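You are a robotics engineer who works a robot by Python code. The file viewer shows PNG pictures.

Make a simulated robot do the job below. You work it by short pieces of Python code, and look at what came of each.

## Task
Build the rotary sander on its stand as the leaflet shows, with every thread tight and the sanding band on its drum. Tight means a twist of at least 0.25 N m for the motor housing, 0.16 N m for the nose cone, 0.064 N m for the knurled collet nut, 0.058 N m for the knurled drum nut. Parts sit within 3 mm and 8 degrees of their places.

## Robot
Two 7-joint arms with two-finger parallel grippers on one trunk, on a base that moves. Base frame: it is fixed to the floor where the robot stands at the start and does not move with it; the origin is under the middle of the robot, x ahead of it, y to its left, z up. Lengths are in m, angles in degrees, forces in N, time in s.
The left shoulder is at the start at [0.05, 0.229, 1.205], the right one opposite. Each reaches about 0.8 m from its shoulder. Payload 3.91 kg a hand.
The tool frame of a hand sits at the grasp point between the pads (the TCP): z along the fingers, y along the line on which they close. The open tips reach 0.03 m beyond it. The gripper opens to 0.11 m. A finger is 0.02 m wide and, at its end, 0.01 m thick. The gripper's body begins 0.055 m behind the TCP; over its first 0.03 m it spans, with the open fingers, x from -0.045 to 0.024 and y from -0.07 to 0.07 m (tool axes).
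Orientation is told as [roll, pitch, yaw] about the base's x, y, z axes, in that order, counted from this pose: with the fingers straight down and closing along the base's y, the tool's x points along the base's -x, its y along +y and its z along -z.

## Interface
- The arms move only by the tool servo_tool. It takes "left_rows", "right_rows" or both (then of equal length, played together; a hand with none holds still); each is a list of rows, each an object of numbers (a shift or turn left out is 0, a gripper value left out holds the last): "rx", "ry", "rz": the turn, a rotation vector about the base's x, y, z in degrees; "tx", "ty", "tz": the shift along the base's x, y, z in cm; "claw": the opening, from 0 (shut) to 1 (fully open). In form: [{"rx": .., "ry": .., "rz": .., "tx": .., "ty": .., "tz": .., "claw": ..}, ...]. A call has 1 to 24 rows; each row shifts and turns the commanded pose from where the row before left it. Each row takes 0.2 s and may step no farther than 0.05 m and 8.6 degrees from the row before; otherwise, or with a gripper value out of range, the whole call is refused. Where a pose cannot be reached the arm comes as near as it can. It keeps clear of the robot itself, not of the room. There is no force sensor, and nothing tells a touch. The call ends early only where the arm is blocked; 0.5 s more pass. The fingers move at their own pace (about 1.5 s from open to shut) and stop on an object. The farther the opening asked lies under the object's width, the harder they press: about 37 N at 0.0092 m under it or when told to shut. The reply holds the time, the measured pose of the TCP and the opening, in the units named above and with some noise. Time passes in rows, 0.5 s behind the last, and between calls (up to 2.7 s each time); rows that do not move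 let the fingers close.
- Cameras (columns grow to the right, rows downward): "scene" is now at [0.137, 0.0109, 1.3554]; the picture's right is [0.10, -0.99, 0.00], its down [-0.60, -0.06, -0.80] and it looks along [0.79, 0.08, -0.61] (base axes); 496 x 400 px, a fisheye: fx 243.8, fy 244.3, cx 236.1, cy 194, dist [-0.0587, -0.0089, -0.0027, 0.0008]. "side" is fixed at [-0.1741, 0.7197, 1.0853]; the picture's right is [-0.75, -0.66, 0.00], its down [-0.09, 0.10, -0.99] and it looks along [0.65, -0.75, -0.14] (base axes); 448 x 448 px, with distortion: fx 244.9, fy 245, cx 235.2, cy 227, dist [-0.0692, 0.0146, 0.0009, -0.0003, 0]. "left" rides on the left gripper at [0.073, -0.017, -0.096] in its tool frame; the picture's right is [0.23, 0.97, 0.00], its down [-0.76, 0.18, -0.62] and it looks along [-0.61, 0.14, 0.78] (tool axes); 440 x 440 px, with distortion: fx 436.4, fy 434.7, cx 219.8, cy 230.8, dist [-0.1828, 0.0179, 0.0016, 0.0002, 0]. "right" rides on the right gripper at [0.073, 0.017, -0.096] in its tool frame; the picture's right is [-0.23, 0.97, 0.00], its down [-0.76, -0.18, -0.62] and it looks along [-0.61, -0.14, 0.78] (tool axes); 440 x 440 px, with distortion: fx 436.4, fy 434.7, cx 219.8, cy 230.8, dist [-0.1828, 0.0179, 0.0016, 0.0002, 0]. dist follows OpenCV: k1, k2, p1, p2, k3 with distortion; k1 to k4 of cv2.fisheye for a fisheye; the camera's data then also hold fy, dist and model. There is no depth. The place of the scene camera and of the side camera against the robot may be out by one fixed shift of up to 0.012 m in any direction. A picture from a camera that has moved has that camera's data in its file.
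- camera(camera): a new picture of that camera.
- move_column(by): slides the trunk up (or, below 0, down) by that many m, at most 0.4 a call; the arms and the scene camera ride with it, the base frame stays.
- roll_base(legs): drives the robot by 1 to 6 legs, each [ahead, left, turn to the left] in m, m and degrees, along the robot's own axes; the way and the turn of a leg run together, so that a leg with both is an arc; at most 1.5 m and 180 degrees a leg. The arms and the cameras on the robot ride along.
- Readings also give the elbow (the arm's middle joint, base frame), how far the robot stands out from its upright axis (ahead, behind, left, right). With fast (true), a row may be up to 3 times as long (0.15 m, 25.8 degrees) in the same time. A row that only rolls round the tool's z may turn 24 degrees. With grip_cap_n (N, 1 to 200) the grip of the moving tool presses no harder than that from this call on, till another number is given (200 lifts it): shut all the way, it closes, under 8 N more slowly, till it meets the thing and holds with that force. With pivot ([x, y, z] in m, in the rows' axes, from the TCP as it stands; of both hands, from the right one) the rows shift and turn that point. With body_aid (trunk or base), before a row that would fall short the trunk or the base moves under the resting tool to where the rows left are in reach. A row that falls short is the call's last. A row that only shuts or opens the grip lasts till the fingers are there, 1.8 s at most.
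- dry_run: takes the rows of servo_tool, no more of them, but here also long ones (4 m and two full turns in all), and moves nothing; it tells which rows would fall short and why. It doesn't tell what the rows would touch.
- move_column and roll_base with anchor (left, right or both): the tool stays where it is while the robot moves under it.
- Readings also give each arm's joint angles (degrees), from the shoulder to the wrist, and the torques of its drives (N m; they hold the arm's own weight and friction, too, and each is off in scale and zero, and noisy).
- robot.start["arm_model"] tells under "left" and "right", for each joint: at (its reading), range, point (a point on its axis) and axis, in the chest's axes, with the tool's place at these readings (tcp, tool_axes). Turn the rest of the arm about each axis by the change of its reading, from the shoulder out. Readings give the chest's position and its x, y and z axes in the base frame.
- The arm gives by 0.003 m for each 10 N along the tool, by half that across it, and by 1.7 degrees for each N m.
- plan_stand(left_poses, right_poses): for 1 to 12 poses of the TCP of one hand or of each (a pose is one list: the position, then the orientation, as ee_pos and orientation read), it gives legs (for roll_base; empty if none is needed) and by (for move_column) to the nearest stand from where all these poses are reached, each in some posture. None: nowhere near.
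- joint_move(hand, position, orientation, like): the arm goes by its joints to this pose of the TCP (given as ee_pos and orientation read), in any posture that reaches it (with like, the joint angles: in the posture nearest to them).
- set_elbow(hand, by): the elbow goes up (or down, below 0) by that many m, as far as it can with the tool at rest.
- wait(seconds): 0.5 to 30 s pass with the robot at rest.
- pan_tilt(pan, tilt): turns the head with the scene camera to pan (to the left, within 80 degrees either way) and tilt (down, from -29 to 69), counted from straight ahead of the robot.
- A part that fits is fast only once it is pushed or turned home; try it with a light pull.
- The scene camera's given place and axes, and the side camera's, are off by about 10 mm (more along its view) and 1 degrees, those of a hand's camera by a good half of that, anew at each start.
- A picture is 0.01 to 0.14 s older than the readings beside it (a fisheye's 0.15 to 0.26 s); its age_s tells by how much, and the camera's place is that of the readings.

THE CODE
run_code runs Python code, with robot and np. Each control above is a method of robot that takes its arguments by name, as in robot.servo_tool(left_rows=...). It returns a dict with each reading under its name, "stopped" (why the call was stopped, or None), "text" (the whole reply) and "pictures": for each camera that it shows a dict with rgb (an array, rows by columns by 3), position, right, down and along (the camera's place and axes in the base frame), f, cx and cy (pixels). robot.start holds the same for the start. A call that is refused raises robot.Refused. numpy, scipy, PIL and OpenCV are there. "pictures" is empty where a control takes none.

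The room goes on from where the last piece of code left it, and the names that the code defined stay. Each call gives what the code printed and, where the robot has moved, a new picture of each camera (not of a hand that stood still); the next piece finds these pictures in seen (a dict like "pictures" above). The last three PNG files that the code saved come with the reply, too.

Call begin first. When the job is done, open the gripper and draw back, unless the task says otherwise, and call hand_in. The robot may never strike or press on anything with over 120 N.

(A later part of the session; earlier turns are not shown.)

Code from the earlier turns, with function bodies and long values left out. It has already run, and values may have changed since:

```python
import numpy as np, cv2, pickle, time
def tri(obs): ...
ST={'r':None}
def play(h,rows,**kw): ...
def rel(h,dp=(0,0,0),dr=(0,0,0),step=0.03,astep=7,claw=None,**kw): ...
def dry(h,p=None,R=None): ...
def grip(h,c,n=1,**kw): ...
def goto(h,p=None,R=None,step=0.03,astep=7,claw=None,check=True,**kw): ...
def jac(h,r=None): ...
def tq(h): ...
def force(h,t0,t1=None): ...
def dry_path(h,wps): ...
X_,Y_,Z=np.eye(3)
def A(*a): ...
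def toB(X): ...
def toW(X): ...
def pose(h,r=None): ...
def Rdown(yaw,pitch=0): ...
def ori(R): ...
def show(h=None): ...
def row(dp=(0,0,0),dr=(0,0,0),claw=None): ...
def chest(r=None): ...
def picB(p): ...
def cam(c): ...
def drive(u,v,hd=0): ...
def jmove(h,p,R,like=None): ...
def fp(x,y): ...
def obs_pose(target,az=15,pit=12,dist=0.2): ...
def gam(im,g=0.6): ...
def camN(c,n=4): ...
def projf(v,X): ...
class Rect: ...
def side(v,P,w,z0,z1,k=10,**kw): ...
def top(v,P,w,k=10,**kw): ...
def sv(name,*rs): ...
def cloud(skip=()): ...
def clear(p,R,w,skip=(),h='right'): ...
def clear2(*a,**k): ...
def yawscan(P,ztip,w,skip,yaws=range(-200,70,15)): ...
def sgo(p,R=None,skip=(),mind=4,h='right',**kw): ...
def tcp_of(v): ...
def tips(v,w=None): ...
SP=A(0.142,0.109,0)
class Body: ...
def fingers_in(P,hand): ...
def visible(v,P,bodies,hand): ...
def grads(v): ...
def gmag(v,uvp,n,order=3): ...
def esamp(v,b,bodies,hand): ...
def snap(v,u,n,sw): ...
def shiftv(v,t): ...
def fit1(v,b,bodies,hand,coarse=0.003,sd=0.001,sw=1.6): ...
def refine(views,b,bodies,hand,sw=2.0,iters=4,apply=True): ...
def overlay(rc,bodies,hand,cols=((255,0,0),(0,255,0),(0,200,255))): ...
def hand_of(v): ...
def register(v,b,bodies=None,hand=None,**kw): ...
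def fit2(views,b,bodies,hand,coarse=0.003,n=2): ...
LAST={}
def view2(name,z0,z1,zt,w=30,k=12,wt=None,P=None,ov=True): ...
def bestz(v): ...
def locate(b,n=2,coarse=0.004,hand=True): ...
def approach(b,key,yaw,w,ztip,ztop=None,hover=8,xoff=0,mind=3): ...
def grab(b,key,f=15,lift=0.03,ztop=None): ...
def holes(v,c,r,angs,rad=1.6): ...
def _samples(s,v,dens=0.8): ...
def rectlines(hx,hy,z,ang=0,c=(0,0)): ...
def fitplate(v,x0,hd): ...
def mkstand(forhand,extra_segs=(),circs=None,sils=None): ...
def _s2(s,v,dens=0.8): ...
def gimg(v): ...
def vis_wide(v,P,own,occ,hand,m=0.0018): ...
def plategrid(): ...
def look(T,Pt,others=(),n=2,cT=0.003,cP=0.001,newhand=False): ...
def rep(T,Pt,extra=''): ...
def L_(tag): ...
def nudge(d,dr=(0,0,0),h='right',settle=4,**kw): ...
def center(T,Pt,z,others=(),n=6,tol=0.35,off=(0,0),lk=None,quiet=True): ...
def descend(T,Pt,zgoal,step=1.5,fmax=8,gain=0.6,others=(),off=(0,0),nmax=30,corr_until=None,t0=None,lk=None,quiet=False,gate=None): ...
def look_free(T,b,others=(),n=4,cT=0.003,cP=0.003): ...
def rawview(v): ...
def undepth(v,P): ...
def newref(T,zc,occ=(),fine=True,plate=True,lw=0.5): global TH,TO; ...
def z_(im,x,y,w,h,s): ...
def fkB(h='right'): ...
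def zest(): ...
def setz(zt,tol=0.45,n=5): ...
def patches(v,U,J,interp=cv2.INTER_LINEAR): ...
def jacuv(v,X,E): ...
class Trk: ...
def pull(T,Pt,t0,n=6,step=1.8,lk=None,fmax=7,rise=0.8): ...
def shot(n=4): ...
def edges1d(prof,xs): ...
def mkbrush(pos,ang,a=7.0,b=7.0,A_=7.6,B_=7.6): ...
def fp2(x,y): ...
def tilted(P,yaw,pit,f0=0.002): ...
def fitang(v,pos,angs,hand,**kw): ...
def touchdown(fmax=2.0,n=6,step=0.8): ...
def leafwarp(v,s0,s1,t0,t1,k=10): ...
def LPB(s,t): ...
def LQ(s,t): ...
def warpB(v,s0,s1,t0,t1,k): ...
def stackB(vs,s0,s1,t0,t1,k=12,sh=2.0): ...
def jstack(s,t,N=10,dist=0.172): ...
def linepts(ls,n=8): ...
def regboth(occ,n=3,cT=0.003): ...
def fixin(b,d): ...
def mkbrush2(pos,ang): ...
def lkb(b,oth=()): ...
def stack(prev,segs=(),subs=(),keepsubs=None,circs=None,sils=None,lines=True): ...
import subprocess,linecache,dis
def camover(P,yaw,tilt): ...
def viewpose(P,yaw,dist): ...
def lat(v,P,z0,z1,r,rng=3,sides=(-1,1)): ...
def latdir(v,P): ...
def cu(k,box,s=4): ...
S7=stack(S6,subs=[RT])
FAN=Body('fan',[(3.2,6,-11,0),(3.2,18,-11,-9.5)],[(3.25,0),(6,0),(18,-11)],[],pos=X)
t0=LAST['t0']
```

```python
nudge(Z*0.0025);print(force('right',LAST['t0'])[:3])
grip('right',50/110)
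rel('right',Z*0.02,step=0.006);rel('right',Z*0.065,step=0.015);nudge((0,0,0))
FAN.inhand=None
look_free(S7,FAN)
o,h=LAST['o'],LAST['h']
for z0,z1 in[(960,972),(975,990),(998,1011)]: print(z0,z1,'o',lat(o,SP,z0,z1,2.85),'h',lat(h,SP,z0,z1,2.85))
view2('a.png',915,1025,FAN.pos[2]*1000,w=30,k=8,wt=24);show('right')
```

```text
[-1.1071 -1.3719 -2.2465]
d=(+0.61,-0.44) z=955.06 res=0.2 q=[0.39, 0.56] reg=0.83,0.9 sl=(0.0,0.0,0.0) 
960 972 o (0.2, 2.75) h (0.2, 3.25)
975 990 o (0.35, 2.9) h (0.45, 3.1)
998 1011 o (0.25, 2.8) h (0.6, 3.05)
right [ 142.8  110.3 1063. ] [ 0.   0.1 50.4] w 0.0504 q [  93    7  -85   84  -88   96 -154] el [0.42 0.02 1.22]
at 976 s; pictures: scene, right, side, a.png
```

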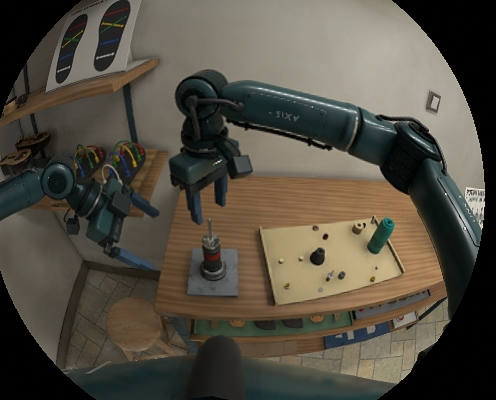

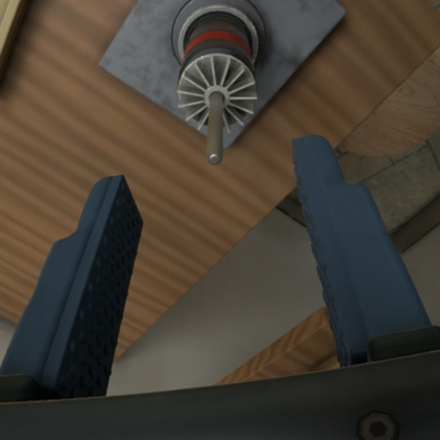

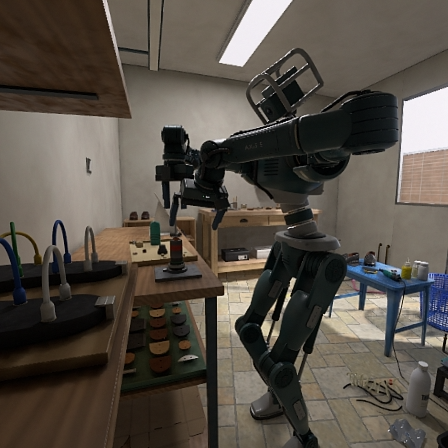

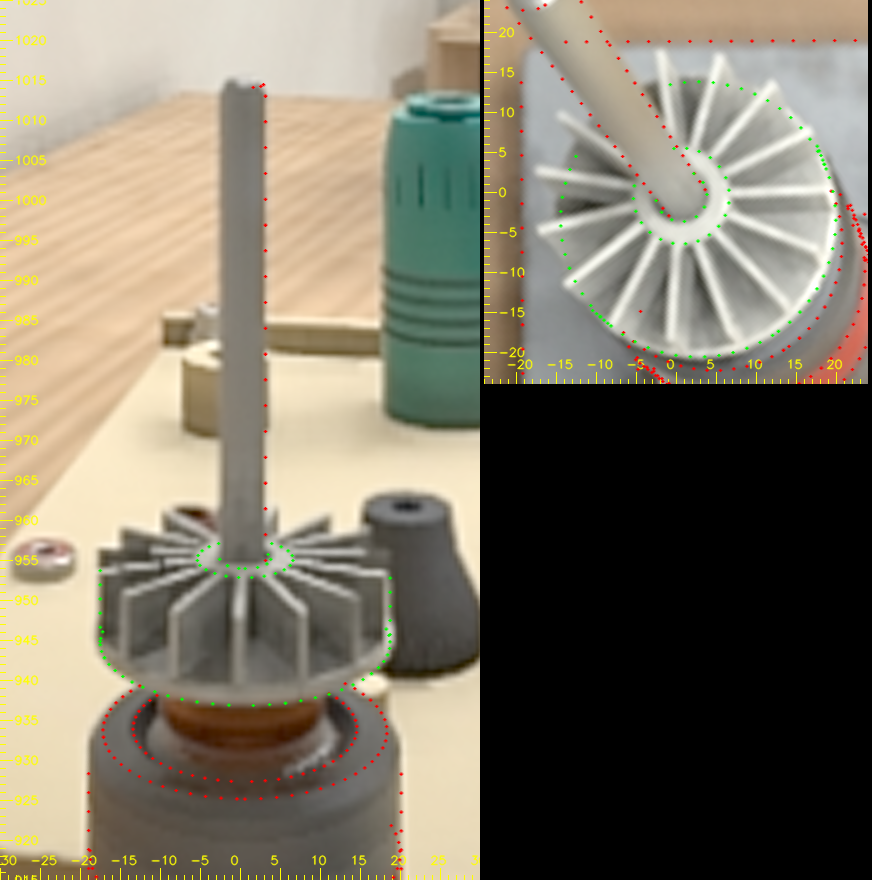

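```python
S8=stack(S7,subs=[FAN]);newref(S8,930,fine=False)
for z in(1.10,1.13,1.15): print(z,dry('right',A(SP[0],SP[1],z),Rdown(55)))
print([k for k in ST['r'].keys() if k.startswith('right')])
T_=[]
for i in range(8):
    r=play('right',[row()]);T_.append(r['right_joint torques'] if 'right_joint torques' in r else tq('right'))
T_=np.array(T_);print(T_.mean(0),T_.std(0))
print(robot.start['arm_model']['right'].keys() if isinstance(robot.start['arm_model']['right'],dict) else robot.start['arm_model']['right'])
dis.dis(tq)
```

```text
1056 911 [ 0.0022 -0.0021 -0.001 ]
1.1 every row is in reach
1.13 every row is in reach
1.15 every row is in reach
['right_ee_pos', 'right_orientation', 'right_gripper_width', 'right_joint angles', 'right_joint torques', 'right_elbow', "right joints allow a turn about the tool's z of"]
[12.03    0.4388  4.6675 -0.7863 -0.0187  0.1225  0.155 ] [0.0758 0.1158 0.0891 0.0745 0.0169 0.0171 0.0087]
dict_keys(['at', 'range', 'point', 'axis', 'slides', 'tcp', 'tool_axes'])
  5           RESUME                   0
              LOAD_GLOBAL              0 (np)
              LOAD_ATTR                3 (array + NULL|self)
              LOAD_GLOBAL              4 (ST)
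              LOAD_CONST               1 ('r')
              BINARY_SUBSCR
              LOAD_FAST                0 (h)
              LOAD_CONST               2 ('_joint torques')
              BINARY_OP                0 (+)
              BINARY_SUBSCR
              CALL                     1
              RETURN_VALUE
at 979 s; pictures: scene, side
```

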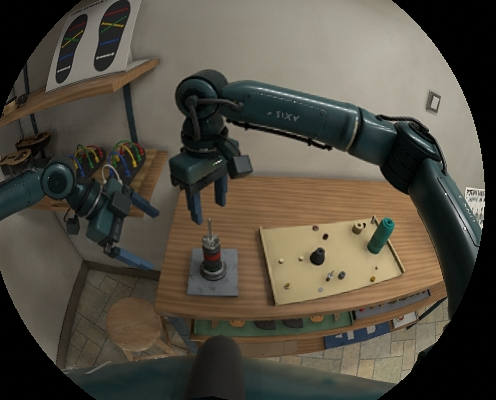

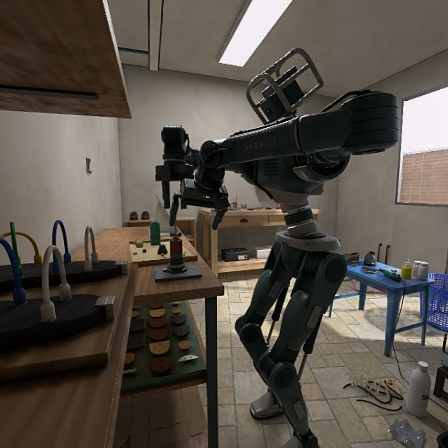

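```python
rel('right',Z*0.02);goto('right',A(0.30,0.13,1.08),Rdown(30),step=0.03)
out=[]
for i in range(8):
    r=play('right',[row(dr=-Z*10)]);out.append((round(ori(pose('right')[1])[2],1),tq('right')[6]))
for i in range(4):
    r=play('right',[row()]);out.append((round(ori(pose('right')[1])[2],1),tq('right')[6]))
for i in range(6):
    r=play('right',[row(dr=-Z*1)]);out.append((round(ori(pose('right')[1])[2],1),tq('right')[6]))
for i in range(4):
    r=play('right',[row(dr=Z*10)]);out.append((round(ori(pose('right')[1])[2],1),tq('right')[6]))
print([(float(a),float(b)) for a,b in out]);print(ST['r']["right joints allow a turn about the tool's z of"])
HP=A(0.6124,0.166,0);HV=[]
for yaw in(-80,5):
    p,R=viewpose(HP+Z*0.895,yaw,0.22);print(p);assert p[2]>0.99
    goto('right',p,R,step=0.03);nudge((0,0,0));HV.append(camN('right',4))
sv('a.png',*[side(v,HP,32,790,965,6) for v in HV],top(HV[0],HP+Z*0.941,28,8))
```

```text
[(19.7, 0.16), (9.5, 0.18), (-0.4, 0.19), (-10.1, 0.17), (-20.6, 0.19), (-30.0, 0.19), (-40.5, 0.2), (-50.2, 0.17), (-50.1, 0.11), (-50.1, 0.11), (-50.1, 0.15), (-50.1, 0.15), (-51.1, 0.16), (-52.0, 0.19), (-53.2, 0.17), (-54.2, 0.16), (-55.1, 0.17), (-56.2, 0.18), (-46.1, 0.1), (-36.2, 0.13), (-26.3, 0.09), (-15.9, 0.11)]
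[270.0, -70.0]
[0.5612 0.1665 0.9934]
[0.6074 0.1151 0.9934]
at 999 s; pictures: scene, right, side, a.png
```

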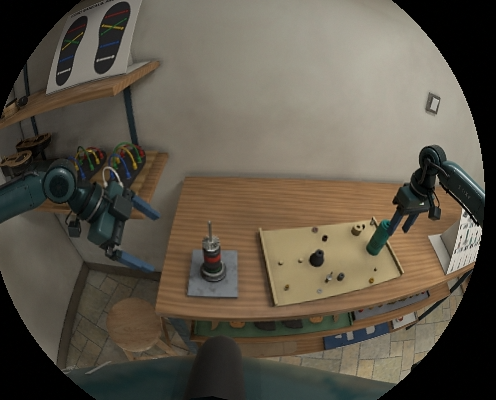

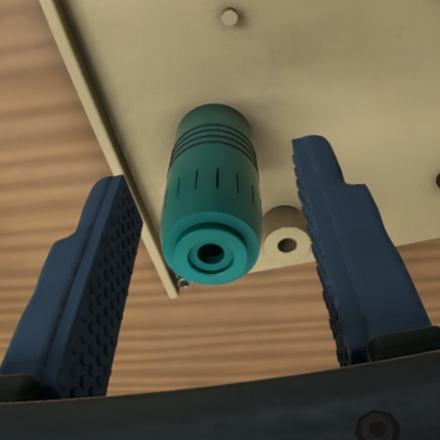

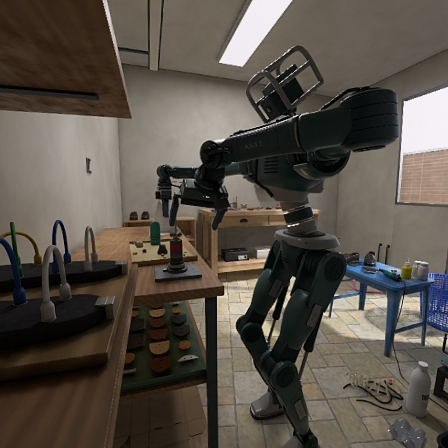

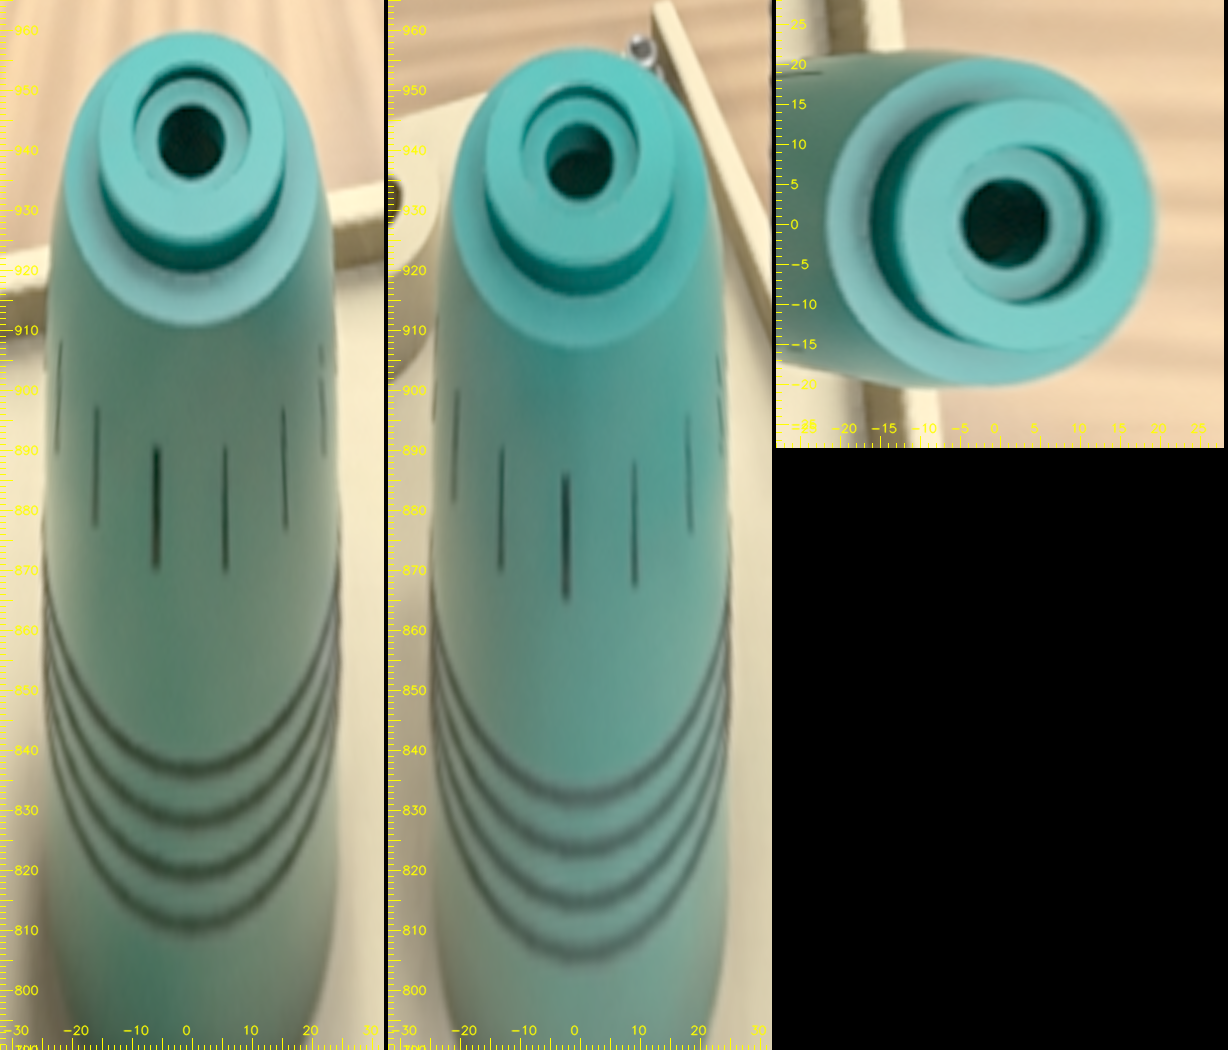

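```python
X,res=tri([(v,projf(v,side(v,HP,32,790,965,6).p2X(x,y))) for v,(x,y) in zip(HV,[(192,135),(580-388,153)])]);print(X,res)
HOU=Body('hou',[(5.5,15.8,-4.5,-3),(9.8,15.8,-3,0),(5.5,24.2,-30,-4.5,20.5),(20,24.4,-112.8,-30)],[(15.8,0),(9.8,0),(5.5,-3),(20.5,-4.5),(24.4,-112.8)],[(24.4,-108,-45)],pos=X)
fit2(HV,HOU,[HOU],None,coarse=0.002);print(HOU.pos,HOU.res,HOU.q)
refine(HV,HOU,[HOU],None)
sv('a.png',*[overlay(side(v,HOU.pos,32,760,965,5),[HOU],None) for v in HV])
oo=camN('left',8);sv('b.png',side(oo,HOU.pos,40,820,960,7))
```

```text
[0.6128 0.1655 0.941 ] [[-1.1, -1.7], [-1.1, 1.6]]
[0.6128 0.1656 0.943 ] 0.8 [0.35, 0.26]
hou circs [[15.73, 1.05], [9.45, 0.51], [5.02, -3.52], [20.63, -3.9], [23.97, -113.96]] sils [[24.08, -108.0, -45.0]] q [np.float64(0.28), np.float64(0.33), np.float64(0.24), np.float64(0.26), np.float64(0.34), np.float64(0.0)]
at 999 s; pictures: a.png, b.png
```

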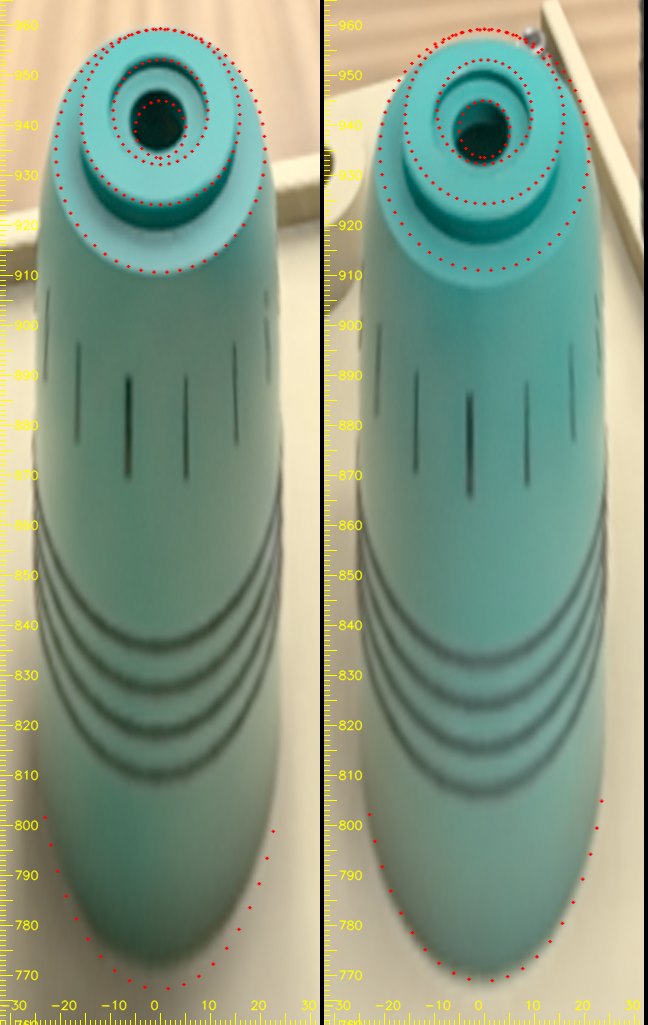

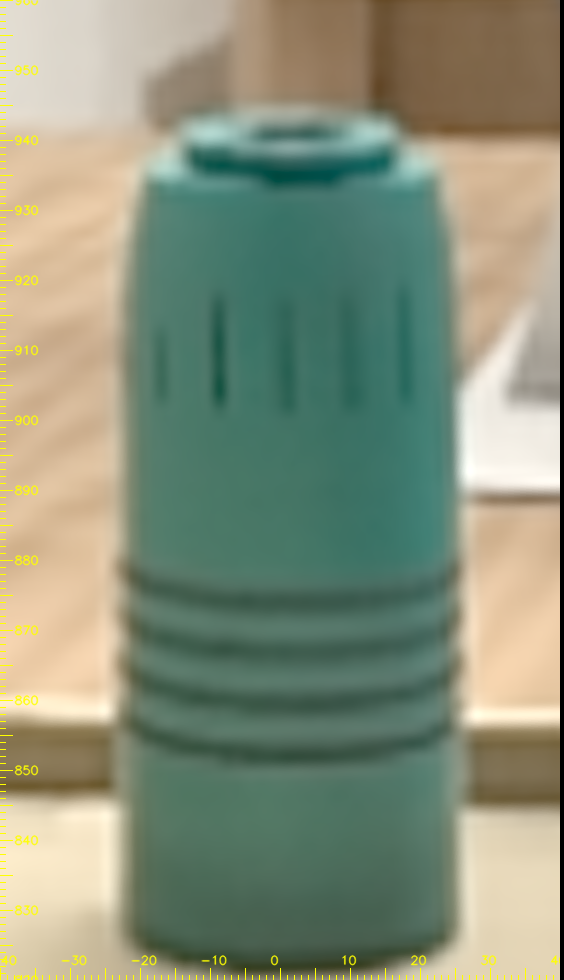

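```python
HOU.circs=np.array([(15.8,0),(9.7,0),(5.3,-3),(20.6,-4.3),(24.2,-112.6)]);HOU.sils=np.array([(24.3,-108,-88)]);HOU.pos=A(0.6128,0.1656,0.9413)
h=approach(HOU,'housing',5,64,907.3,hover=12)
refine([h],HOU,[HOU],hand_of(h),iters=1) if False else None
sv('a.png',overlay(top(h,HOU.pos,40,8),[HOU],hand_of(h)));show('right')
```

```text
hover [  1.5   4.  -42.4] 0.38
low [-2.2 -1.7 -3. ] 0.42
low [-1.  -0.5  0.1] 0.41
low [1.  0.6 0.1] 0.44
right [613.6 165.6 937.1] [-0.1 -0.1  4.8] w 0.0643 q [  77   61  -86   76  -94   80 -169] el [ 0.67 -0.12  1.18]
at 1004 s; pictures: scene, right, side, a.png
```

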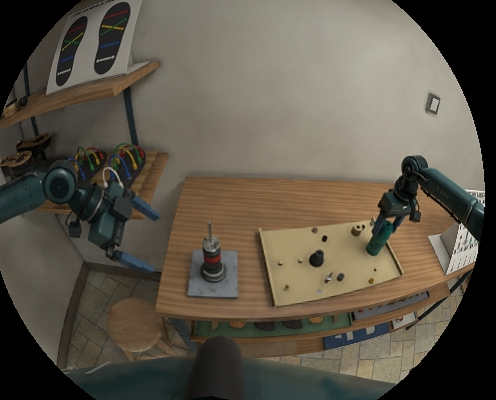

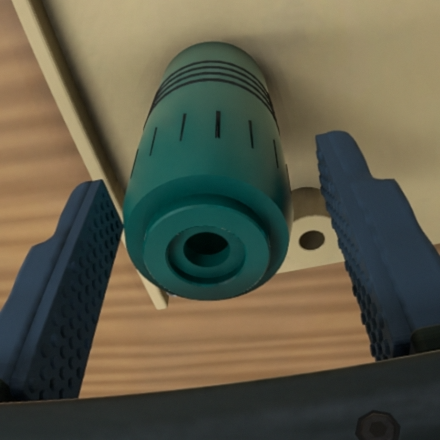

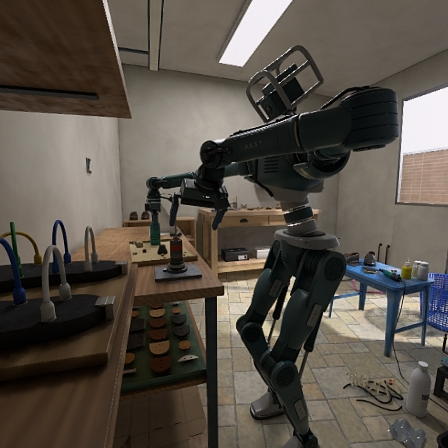

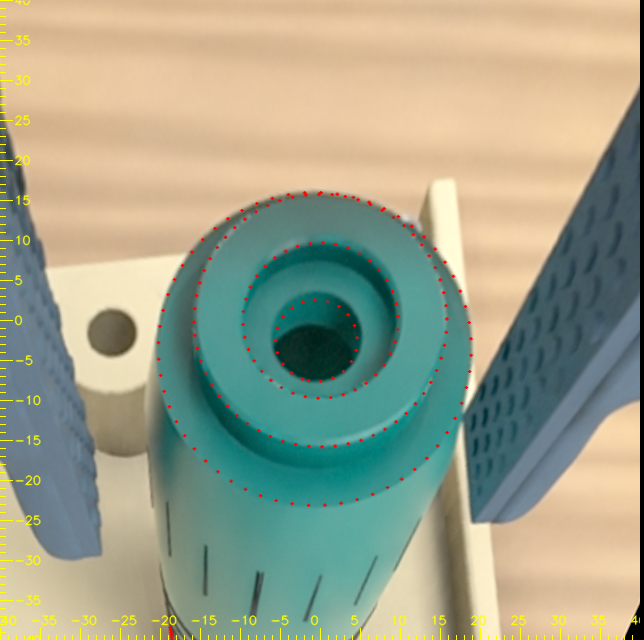

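```python
HOU.circs[2]=(5.5,-2.6)
nudge(A(0.6,0.4,0)/1000)
grab(HOU,'housing',f=25,lift=0.04);show('right')
```

```text
width 0.0458
in tool [-0.68  0.05 -3.21] 0.41
width 0.0458
right [612.4 165.8 976.4] [0.  0.  4.8] w 0.0458 q [  82   62  -86   78  -93   87 -169] el [ 0.68 -0.13  1.19]
at 1009 s; pictures: scene, right, side, pk.png
```

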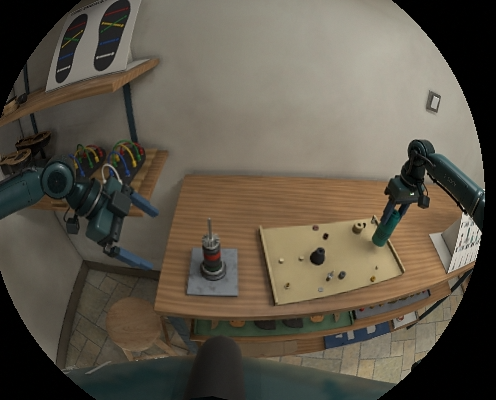

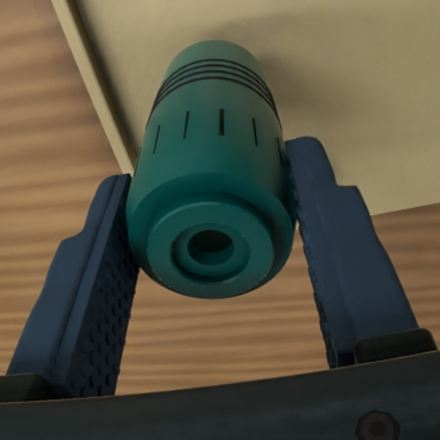

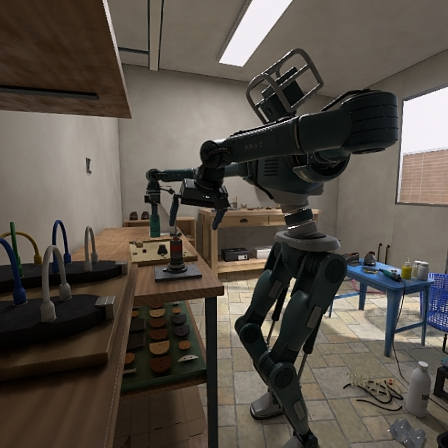

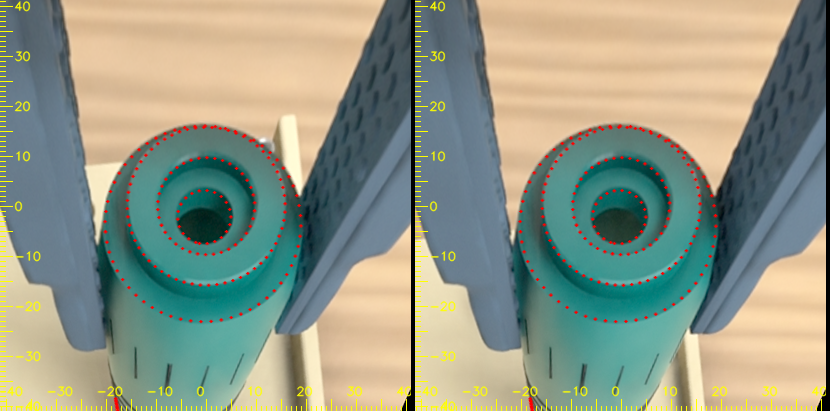

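```python
goto('right',A(0.55,0.15,1.15),Rdown(10),step=0.025)
goto('right',A(0.30,0.125,1.15),Rdown(30),step=0.025)
goto('right',A(SP[0],SP[1],1.148),Rdown(50),step=0.02);nudge((0,0,0))
show('right')
o,h=regboth([HOU],n=4,cT=0.004);print(h['reg'],o['reg'],(HOU.pos-SP)*1000)
LAST['bodies']=[S8,HOU]
view2('a.png',930,1045,1015,w=34,k=7,wt=40)
```

```text
right [ 139.8  110.5 1148.6] [-0.1 -0.1 50. ] w 0.0458 q [ 102    5  -82   78  -80  102 -155] el [0.42 0.02 1.27]
(array([ 1.21, -0.34,  1.2 ]), 635, np.float64(0.52)) (array([-0.01, -0.06,  0.03]), 911, np.float64(0.97)) [  -1.4188    0.1623 1149.7231]
at 1017 s; pictures: scene, right, side, a.png
```

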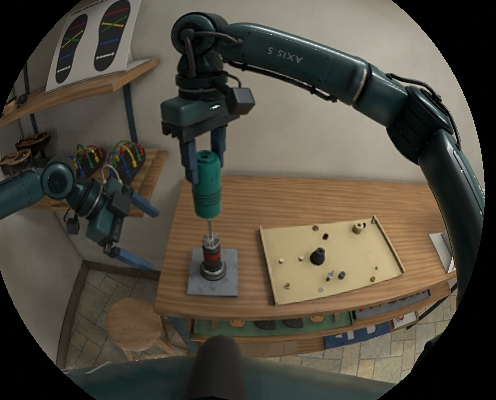

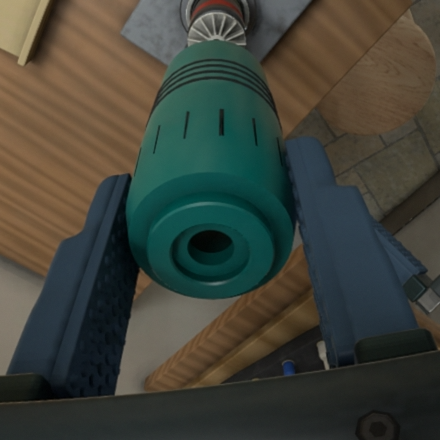

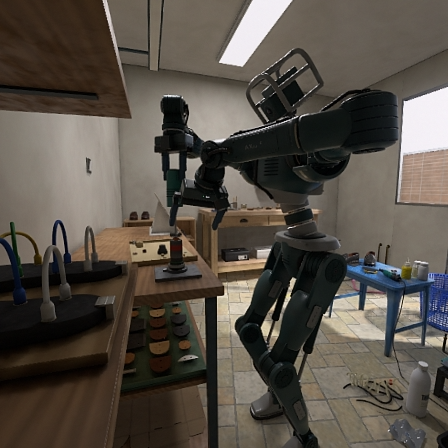

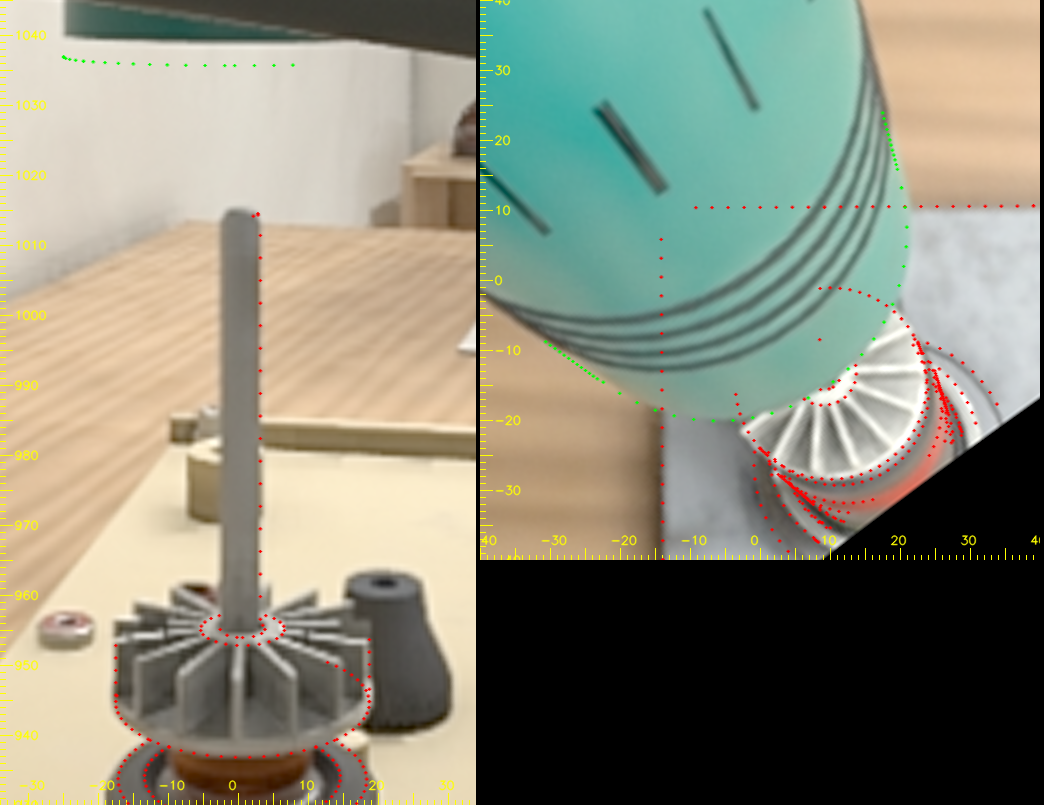

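```python
rel('right',-Z*0.072+A(1.2,-0.2,0)/1000,step=0.01);nudge((0,0,0))
o,h=regboth([HOU],n=4,cT=0.004);print(h['reg'],o['reg'],(HOU.pos-SP)*1000,pose('right')[0])
LAST['bodies']=[S8,HOU];zt=HOU.pos[2]*1000
for z0,z1,r in[(-108,-100,24.3),(-98,-90,24.3),(-58,-50,24.1),(-50,-42,24)]: print('o',z0,z1,lat(o,SP,zt+z0,zt+z1,r))
view2('a.png',930,1045,955,w=34,k=7,wt=40)
```

```text
(array([-0.11,  0.63,  0.3 ]), 692, np.float64(0.82)) (array([-0.01,  0.  , -0.02]), 857, np.float64(0.95)) [   0.3826   -0.3961 1078.81  ] [0.1405 0.1109 1.0768]
o -108 -100 (0.3, 24.6)
o -98 -90 (0.2, 24.5)
o -58 -50 (0.25, 24.55)
o -50 -42 (0.3, 24.4)
at 1020 s; pictures: scene, right, side, a.png
```

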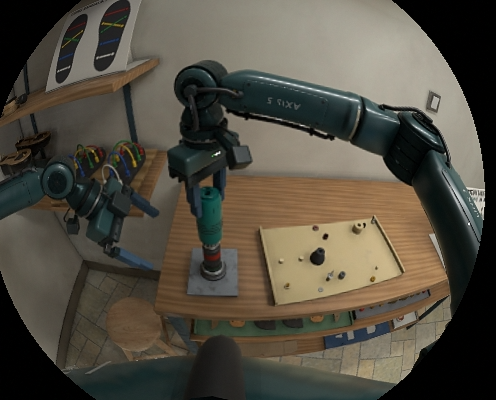

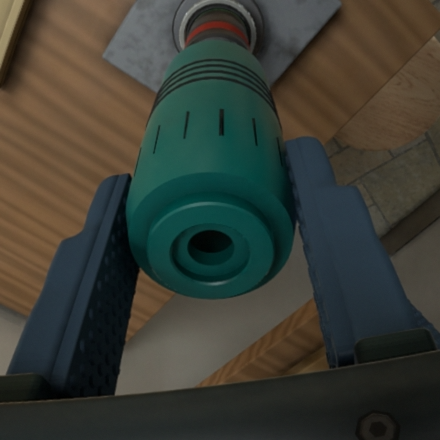

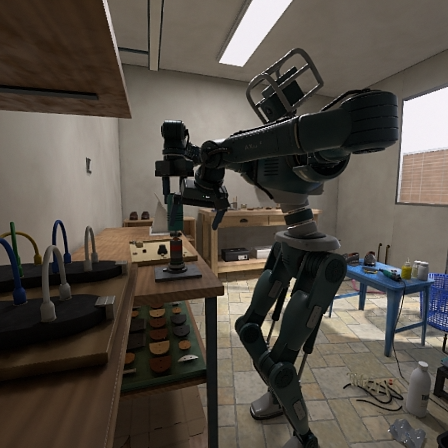

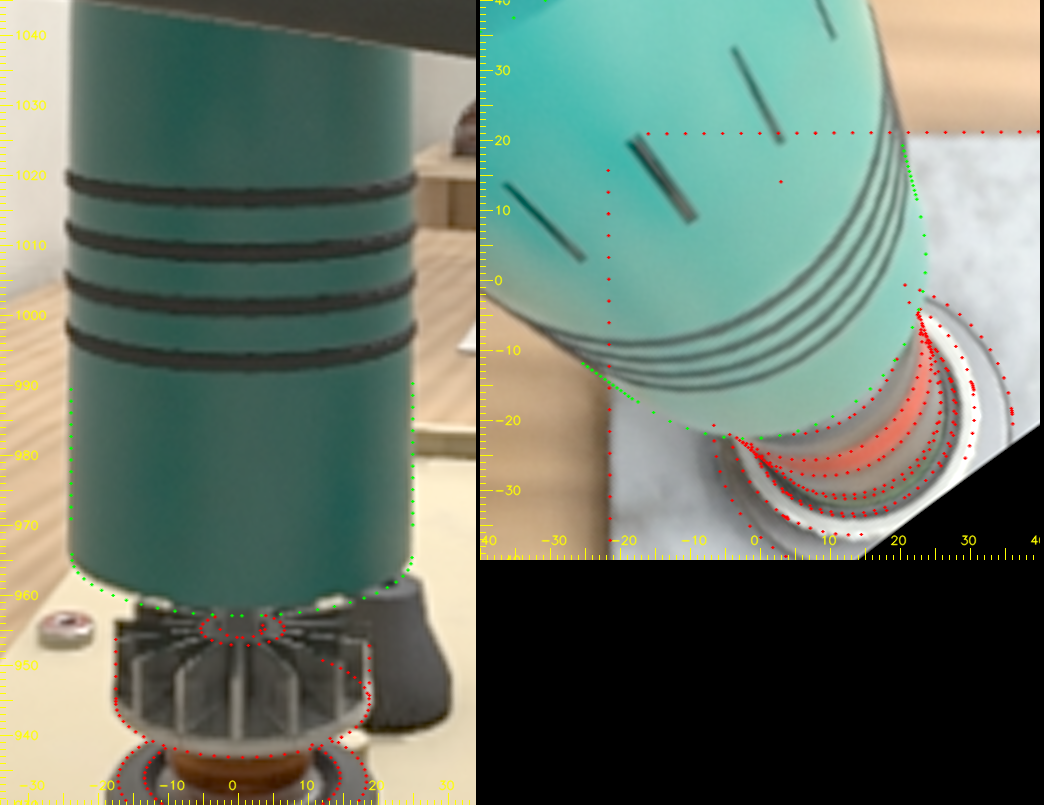

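```python
HOU.sils=np.array([(24.5,-110,-85),(24.45,-55,-42)])
rings=[(24.75,z+s) for z in(-80.6,-73.5,-66.4,-59.3) for s in(-1.1,1.1)]
HOU.circs=np.array([(15.8,0),(9.7,0),(5.5,-2.6),(20.6,-4.3),(24.5,-112.6)]+rings)
HOU.segs=[(5.5,15.8,-4.3,-2.6),(9.7,15.8,-2.6,0),(5.5,23,-30,-4.3,20.6),(20,24.5,-112.6,-30)]
look(S8,HOU,n=4,cT=0.002,cP=0.0015);rep(S8,HOU)
refine([LAST['h'],LAST['o']],HOU,LAST['bodies'],LAST['hd'])
look(S8,HOU,n=4,cT=0.002,cP=0.001,newhand=True);rep(S8,HOU)
p,R=obs_pose(SP+Z*0.92,pit=12,dist=0.25);goto('left',p,R,step=0.015);nudge((0,0,0),h='left')
o=camN('left',6);hd=LAST['hd'];raw=o['position'].copy()
o=register(o,S8,[S8,HOU],hd,coarse=0.005);print(o['reg'])
TO=Trk(o,S8,occ=[HOU],hand=hd);LAST.update(o=o,oraw=raw,opos=o['position'].copy())
view2('a.png',825,980,955,w=40,k=6,wt=40);show()
```

```text
d=(+0.54,-0.22) z=1079.32 res=0.03 q=[0.38, 0.57] reg=0.83,0.95 sl=(0.2,0.2,0.5) 
hou circs [[16.05, -0.22], [9.79, -0.38], [5.72, -2.72], [20.99, -4.71], [24.44, -112.07], [24.81, -81.69], [24.65, -79.23], [24.82, -74.62], [24.67, -72.21], [24.82, -67.62], [24.72, -65.13], [24.89, -60.57], [24.74, -58.12]] sils [[24.5, -110.0, -85.0], [24.29, -55.0, -42.0]] q [np.float64(0.45), np.float64(0.48), np.float64(0.47), np.float64(0.49), np.float64(0.59), np.float64(0.83), np.float64(0.74), np.float64(0.78), np.float64(0.75), np.float64(0.76), np.float64(0.72), np.float64(0.74), np.float64(0.67), np.float64(0.64), np.float64(0.76)]
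d=(+0.47,-0.24) z=1079.31 res=0.04 q=[0.53, 0.7] reg=0.83,0.95 sl=(0.1,0.2,0.5) 
(array([-0.83,  0.77,  0.28]), 0.34, 0.41)
left [ 16.1  70.6 944. ] [ 11.2 -37.9 -91.8] w 0.1093 q [ 75  66 -95 118  95 -40 -45] el [-0.32 -0.15  1.17]
right [ 140.4  111.  1076.8] [-0.1  0.  50. ] w 0.0458 q [  96    7  -86   83  -85   95 -153] el [0.43 0.02 1.24]
at 1022 s; pictures: scene, left, side, a.png
```

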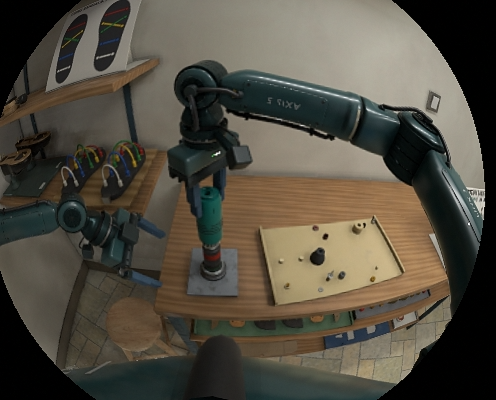

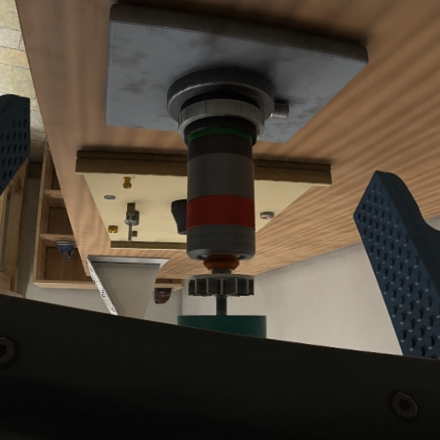

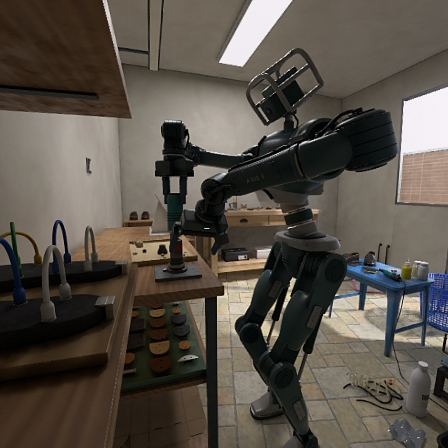

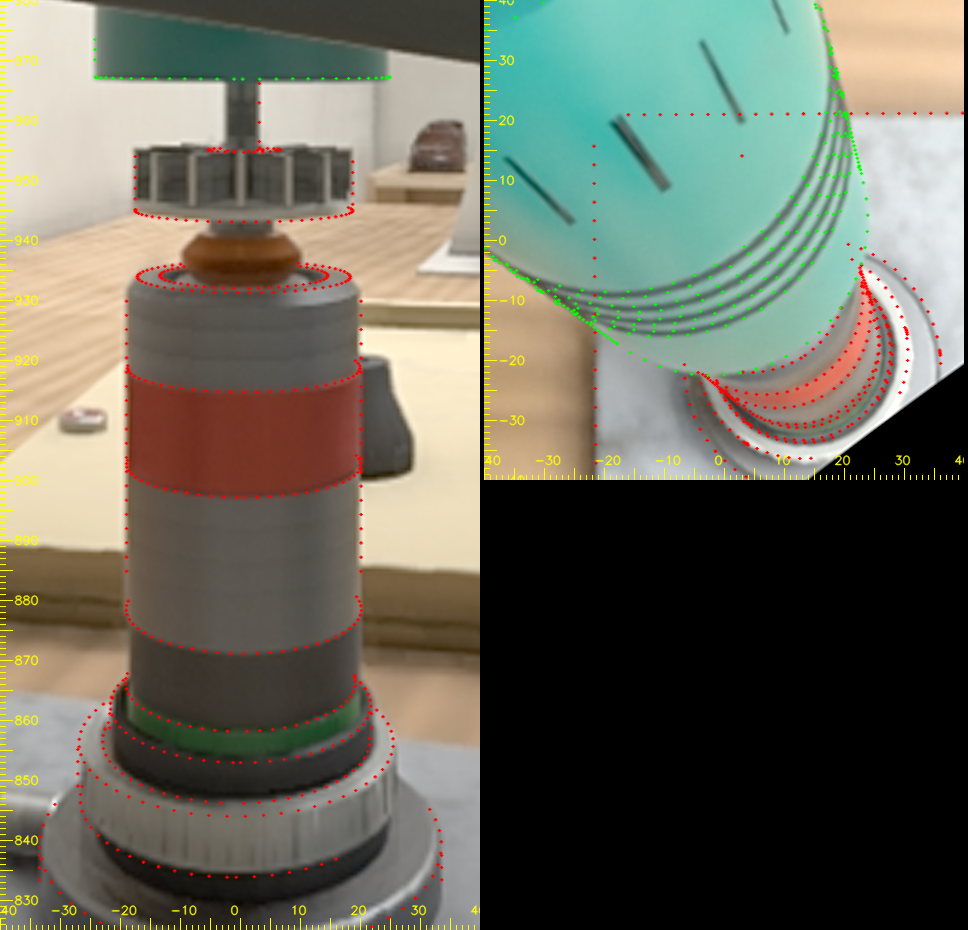

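```python
descend(S8,HOU,981,step=5,fmax=5,off=(0.3,-0.2),gate=(1040,1056,1.0),nmax=30)
view2('a.png',825,930,870,w=40,k=8,wt=40)
```

```text
d=(+1.84,-0.31) z=1073.75 res=0.18 q=[0.54, 0.74] reg=0.81,0.98 sl=(-0.0,-0.1,-0.4) F=[-0. -0. -0.] lag=0.0
d=(+1.92,-0.06) z=1068.75 res=0.27 q=[0.56, 0.66] reg=0.82,0.98 sl=(-0.0,-0.2,-0.6) F=[-0.   0.2 -0.1] lag=0.0
d=(+0.28,-0.38) z=1063.20 res=0.1 q=[0.51, 0.58] reg=0.79,0.97 sl=(-0.1,0.1,-0.5) F=[0.7 0.7 0.3] lag=0.0
d=(+0.29,-0.14) z=1059.25 res=0.28 q=[0.56, 0.51] reg=0.8,0.96 sl=(-0.1,-0.1,-0.7) F=[-0.5  0.2  0.1] lag=1.1
d=(+0.26,-0.58) z=1053.71 res=0.17 q=[0.53, 0.62] reg=0.82,0.93 sl=(-0.1,0.1,-0.8) F=[-0.5  0.1 -0.4] lag=0.4
d=(+0.18,-0.13) z=1047.67 res=0.18 q=[0.51, 0.58] reg=0.8,0.99 sl=(-0.2,0.2,-1.0) F=[0.2 0.1 0.3] lag=0.0
d=(-0.39,+0.29) z=1041.90 res=0.18 q=[0.5, 0.62] reg=0.77,0.99 sl=(-0.1,0.1,-0.8) F=[-0.4  0.9  0.2] lag=0.0
d=(-0.05,-0.41) z=1037.61 res=0.24 q=[0.55, 0.63] reg=0.81,0.96 sl=(-0.2,0.1,-1.0) F=[ 0.8  0.8 -0.2] lag=0.7
d=(-0.21,-0.09) z=1032.84 res=0.32 q=[0.52, 0.65] reg=0.82,0.98 sl=(-0.1,0.0,-1.0) F=[-0.7  1.1  0.2] lag=0.9
d=(+2.03,-0.50) z=1030.27 res=0.22 q=[0.57, 0.35] reg=0.8,0.96 sl=(0.1,-0.2,0.8) F=[-0.7  0.5 -0.2] lag=3.2
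d=(+0.60,-0.15) z=1023.11 res=0.25 q=[0.52, 0.64] reg=0.79,0.96 sl=(-0.2,0.2,-1.1) F=[ 0.6  1.2 -0. ] lag=0.7
d=(+0.35,-0.17) z=1018.15 res=0.18 q=[0.48, 0.63] reg=0.77,0.92 sl=(-0.1,0.3,-1.0) F=[0.1 1.5 0. ] lag=0.7
d=(+0.45,+0.55) z=1013.71 res=0.31 q=[0.54, 0.65] reg=0.75,0.96 sl=(-0.1,-0.0,-1.0) F=[ 0.3  1.3 -0.2] lag=1.2
d=(+0.33,-0.01) z=1008.57 res=0.33 q=[0.52, 0.67] reg=0.73,0.96 sl=(-0.1,0.0,-1.0) F=[ 1.   1.1 -0.4] lag=0.9
d=(+0.35,+0.04) z=1003.50 res=0.35 q=[0.51, 0.65] reg=0.71,0.94 sl=(-0.1,0.0,-1.0) F=[0.1 1.3 0.1] lag=0.8
d=(-0.66,+0.19) z=998.09 res=0.34 q=[0.52, 0.66] reg=0.67,0.91 sl=(-0.3,0.2,-1.4) F=[-0.3  1.5 -0.3] lag=0.3
d=(+0.80,-0.36) z=993.44 res=0.39 q=[0.53, 0.64] reg=0.62,0.92 sl=(-0.2,-0.0,-1.3) F=[ 1.8  1.  -0.1] lag=0.6
d=(+1.34,-0.75) z=988.77 res=0.17 q=[0.55, 0.42] reg=0.59,0.85 sl=(-0.0,-0.1,0.4) F=[ 0.1  2.4 -0.4] lag=0.9
d=(-0.25,-0.31) z=982.88 res=0.33 q=[0.52, 0.67] reg=0.59,0.77 sl=(-0.3,0.1,-1.4) F=[ 0.2  1.6 -0. ] lag=0.0
d=(+0.31,-0.57) z=983.23 res=0.19 q=[0.54, 0.42] reg=0.58,0.78 sl=(0.0,-0.1,0.5) F=[1.2 1.6 0.3] lag=2.2
d=(+0.15,-0.62) z=981.43 res=0.25 q=[0.5, 0.41] reg=0.55,0.76 sl=(0.1,0.1,0.5) F=[ 0.3  2.  -0. ] lag=2.4
d=(-0.24,-0.14) z=978.72 res=0.2 q=[0.5, 0.65] reg=0.56,0.76 sl=(-0.3,0.3,-1.3) F=[1.2 1.4 0.4] lag=0.1
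goal
at 1050 s; pictures: scene, right, side, a.png
```

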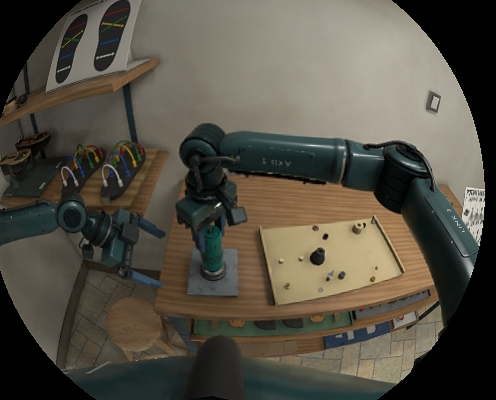

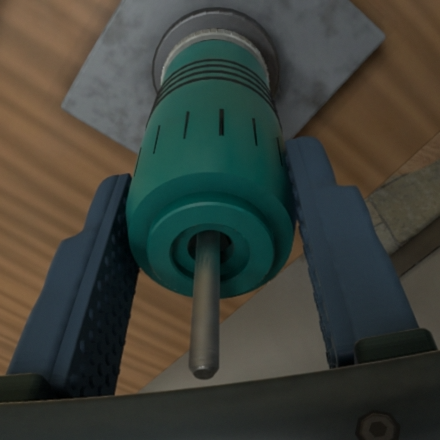

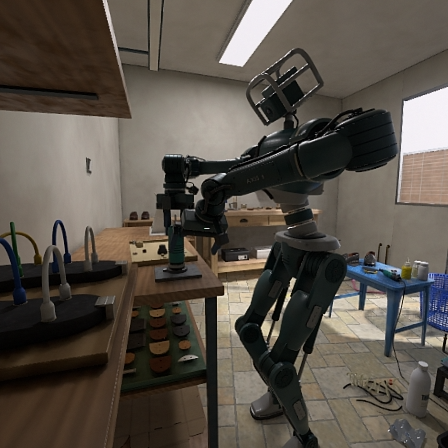

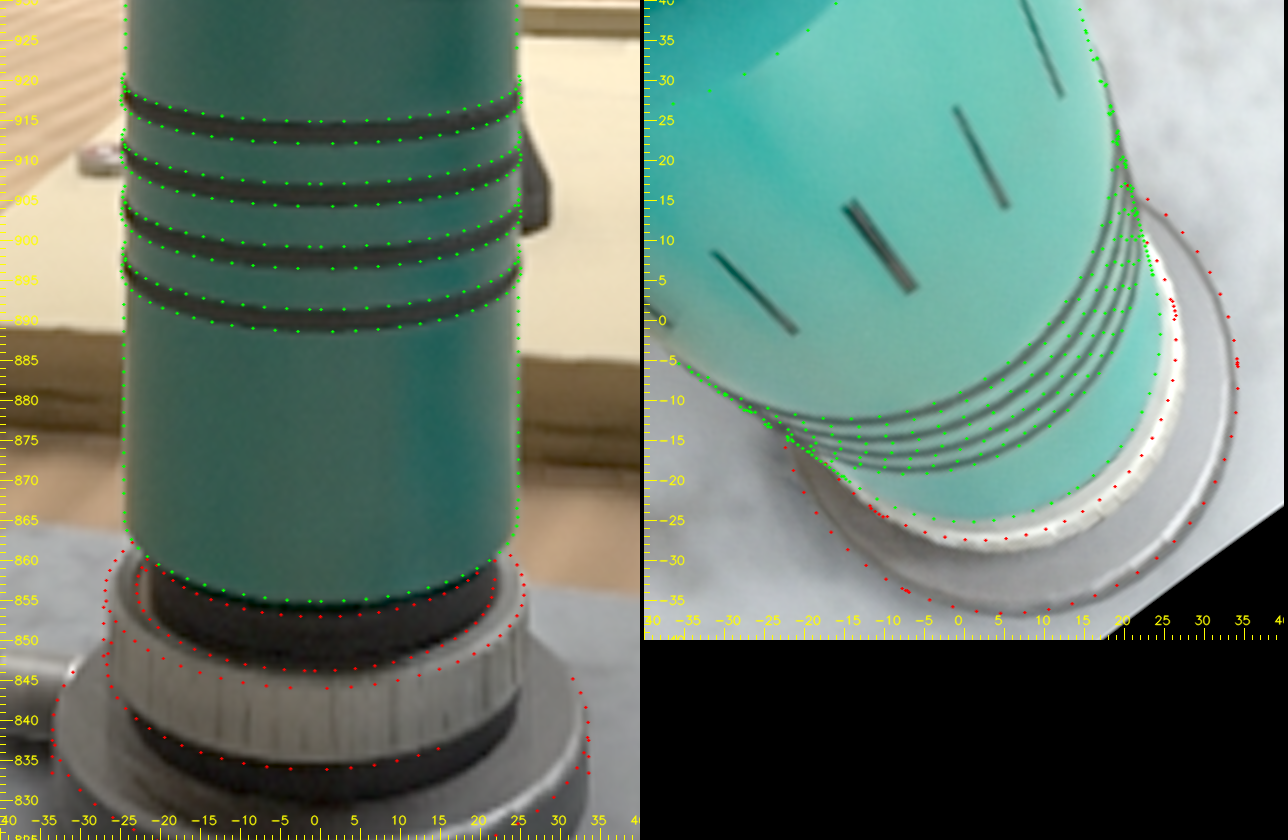

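```python
t0=LAST['t0']
look(S8,HOU,n=4,cT=0.002,cP=0.0025,newhand=True);rep(S8,HOU)
TH=Trk(LAST['h'],S8,occ=[HOU],hand=LAST['hd'],extra=plategrid());TO=Trk(LAST['o'],S8,occ=[HOU],hand=LAST['hd'],extra=plategrid());print(len(TH.P),len(TO.P))
lkH=lambda:look(S8,HOU,n=2,cT=0.002,cP=0.0025)
descend(S8,HOU,969,step=1.0,fmax=5,off=(0,0),gate=(974,980,0.6),nmax=24,t0=t0,lk=lkH)
view2('a.png',825,900,865,w=40,k=9,wt=40)
```

```text
d=(-0.24,-0.13) z=978.71 res=0.19 q=[0.51, 0.66] reg=0.56,0.77 sl=(-0.3,0.3,-1.2) 
345 387
d=(+0.55,-0.85) z=977.56 res=0.31 q=[0.38, 0.65] reg=0.84,0.97 sl=(0.1,-0.1,-0.7) F=[-0.   2.6  0.1] lag=0.0
d=(-0.39,+0.07) z=977.23 res=0.3 q=[0.4, 0.66] reg=0.94,0.98 sl=(-0.0,0.1,-0.9) F=[-0.4  1.9 -0.1] lag=0.0
d=(+0.42,-0.02) z=975.92 res=0.27 q=[0.41, 0.65] reg=0.83,0.97 sl=(-0.3,-0.2,-0.8) F=[ 0.4  1.6 -0.1] lag=0.0
d=(+0.39,+0.01) z=975.60 res=0.27 q=[0.42, 0.64] reg=0.83,0.97 sl=(-0.3,-0.1,-0.8) F=[ 1.   1.5 -0.3] lag=0.7
d=(-0.31,-0.20) z=974.45 res=0.32 q=[0.51, 0.64] reg=0.84,0.94 sl=(-0.0,-0.2,-0.2) F=[-2.6  1.6 -0.2] lag=0.5
d=(-0.36,-0.18) z=974.44 res=0.36 q=[0.5, 0.64] reg=0.84,0.91 sl=(-0.0,-0.2,-0.4) F=[ 0.1 -1.2  2. ] lag=1.4
d=(-0.33,-0.19) z=974.44 res=0.33 q=[0.5, 0.64] reg=0.83,0.91 sl=(0.0,-0.2,-0.2) F=[-1.3 -0.8  3.7] lag=2.3
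d=(-0.32,-0.19) z=974.44 res=0.33 q=[0.51, 0.64] reg=0.84,0.91 sl=(0.0,-0.3,-0.2) F=[-1.1 -1.3  3.6] lag=3.0
d=(-0.31,-0.19) z=974.45 res=0.33 q=[0.51, 0.64] reg=0.84,0.92 sl=(0.0,-0.3,-0.2) F=[-1.5 -0.9  4.8] lag=3.7
contact
at 1060 s; pictures: scene, right, side, a.png
```

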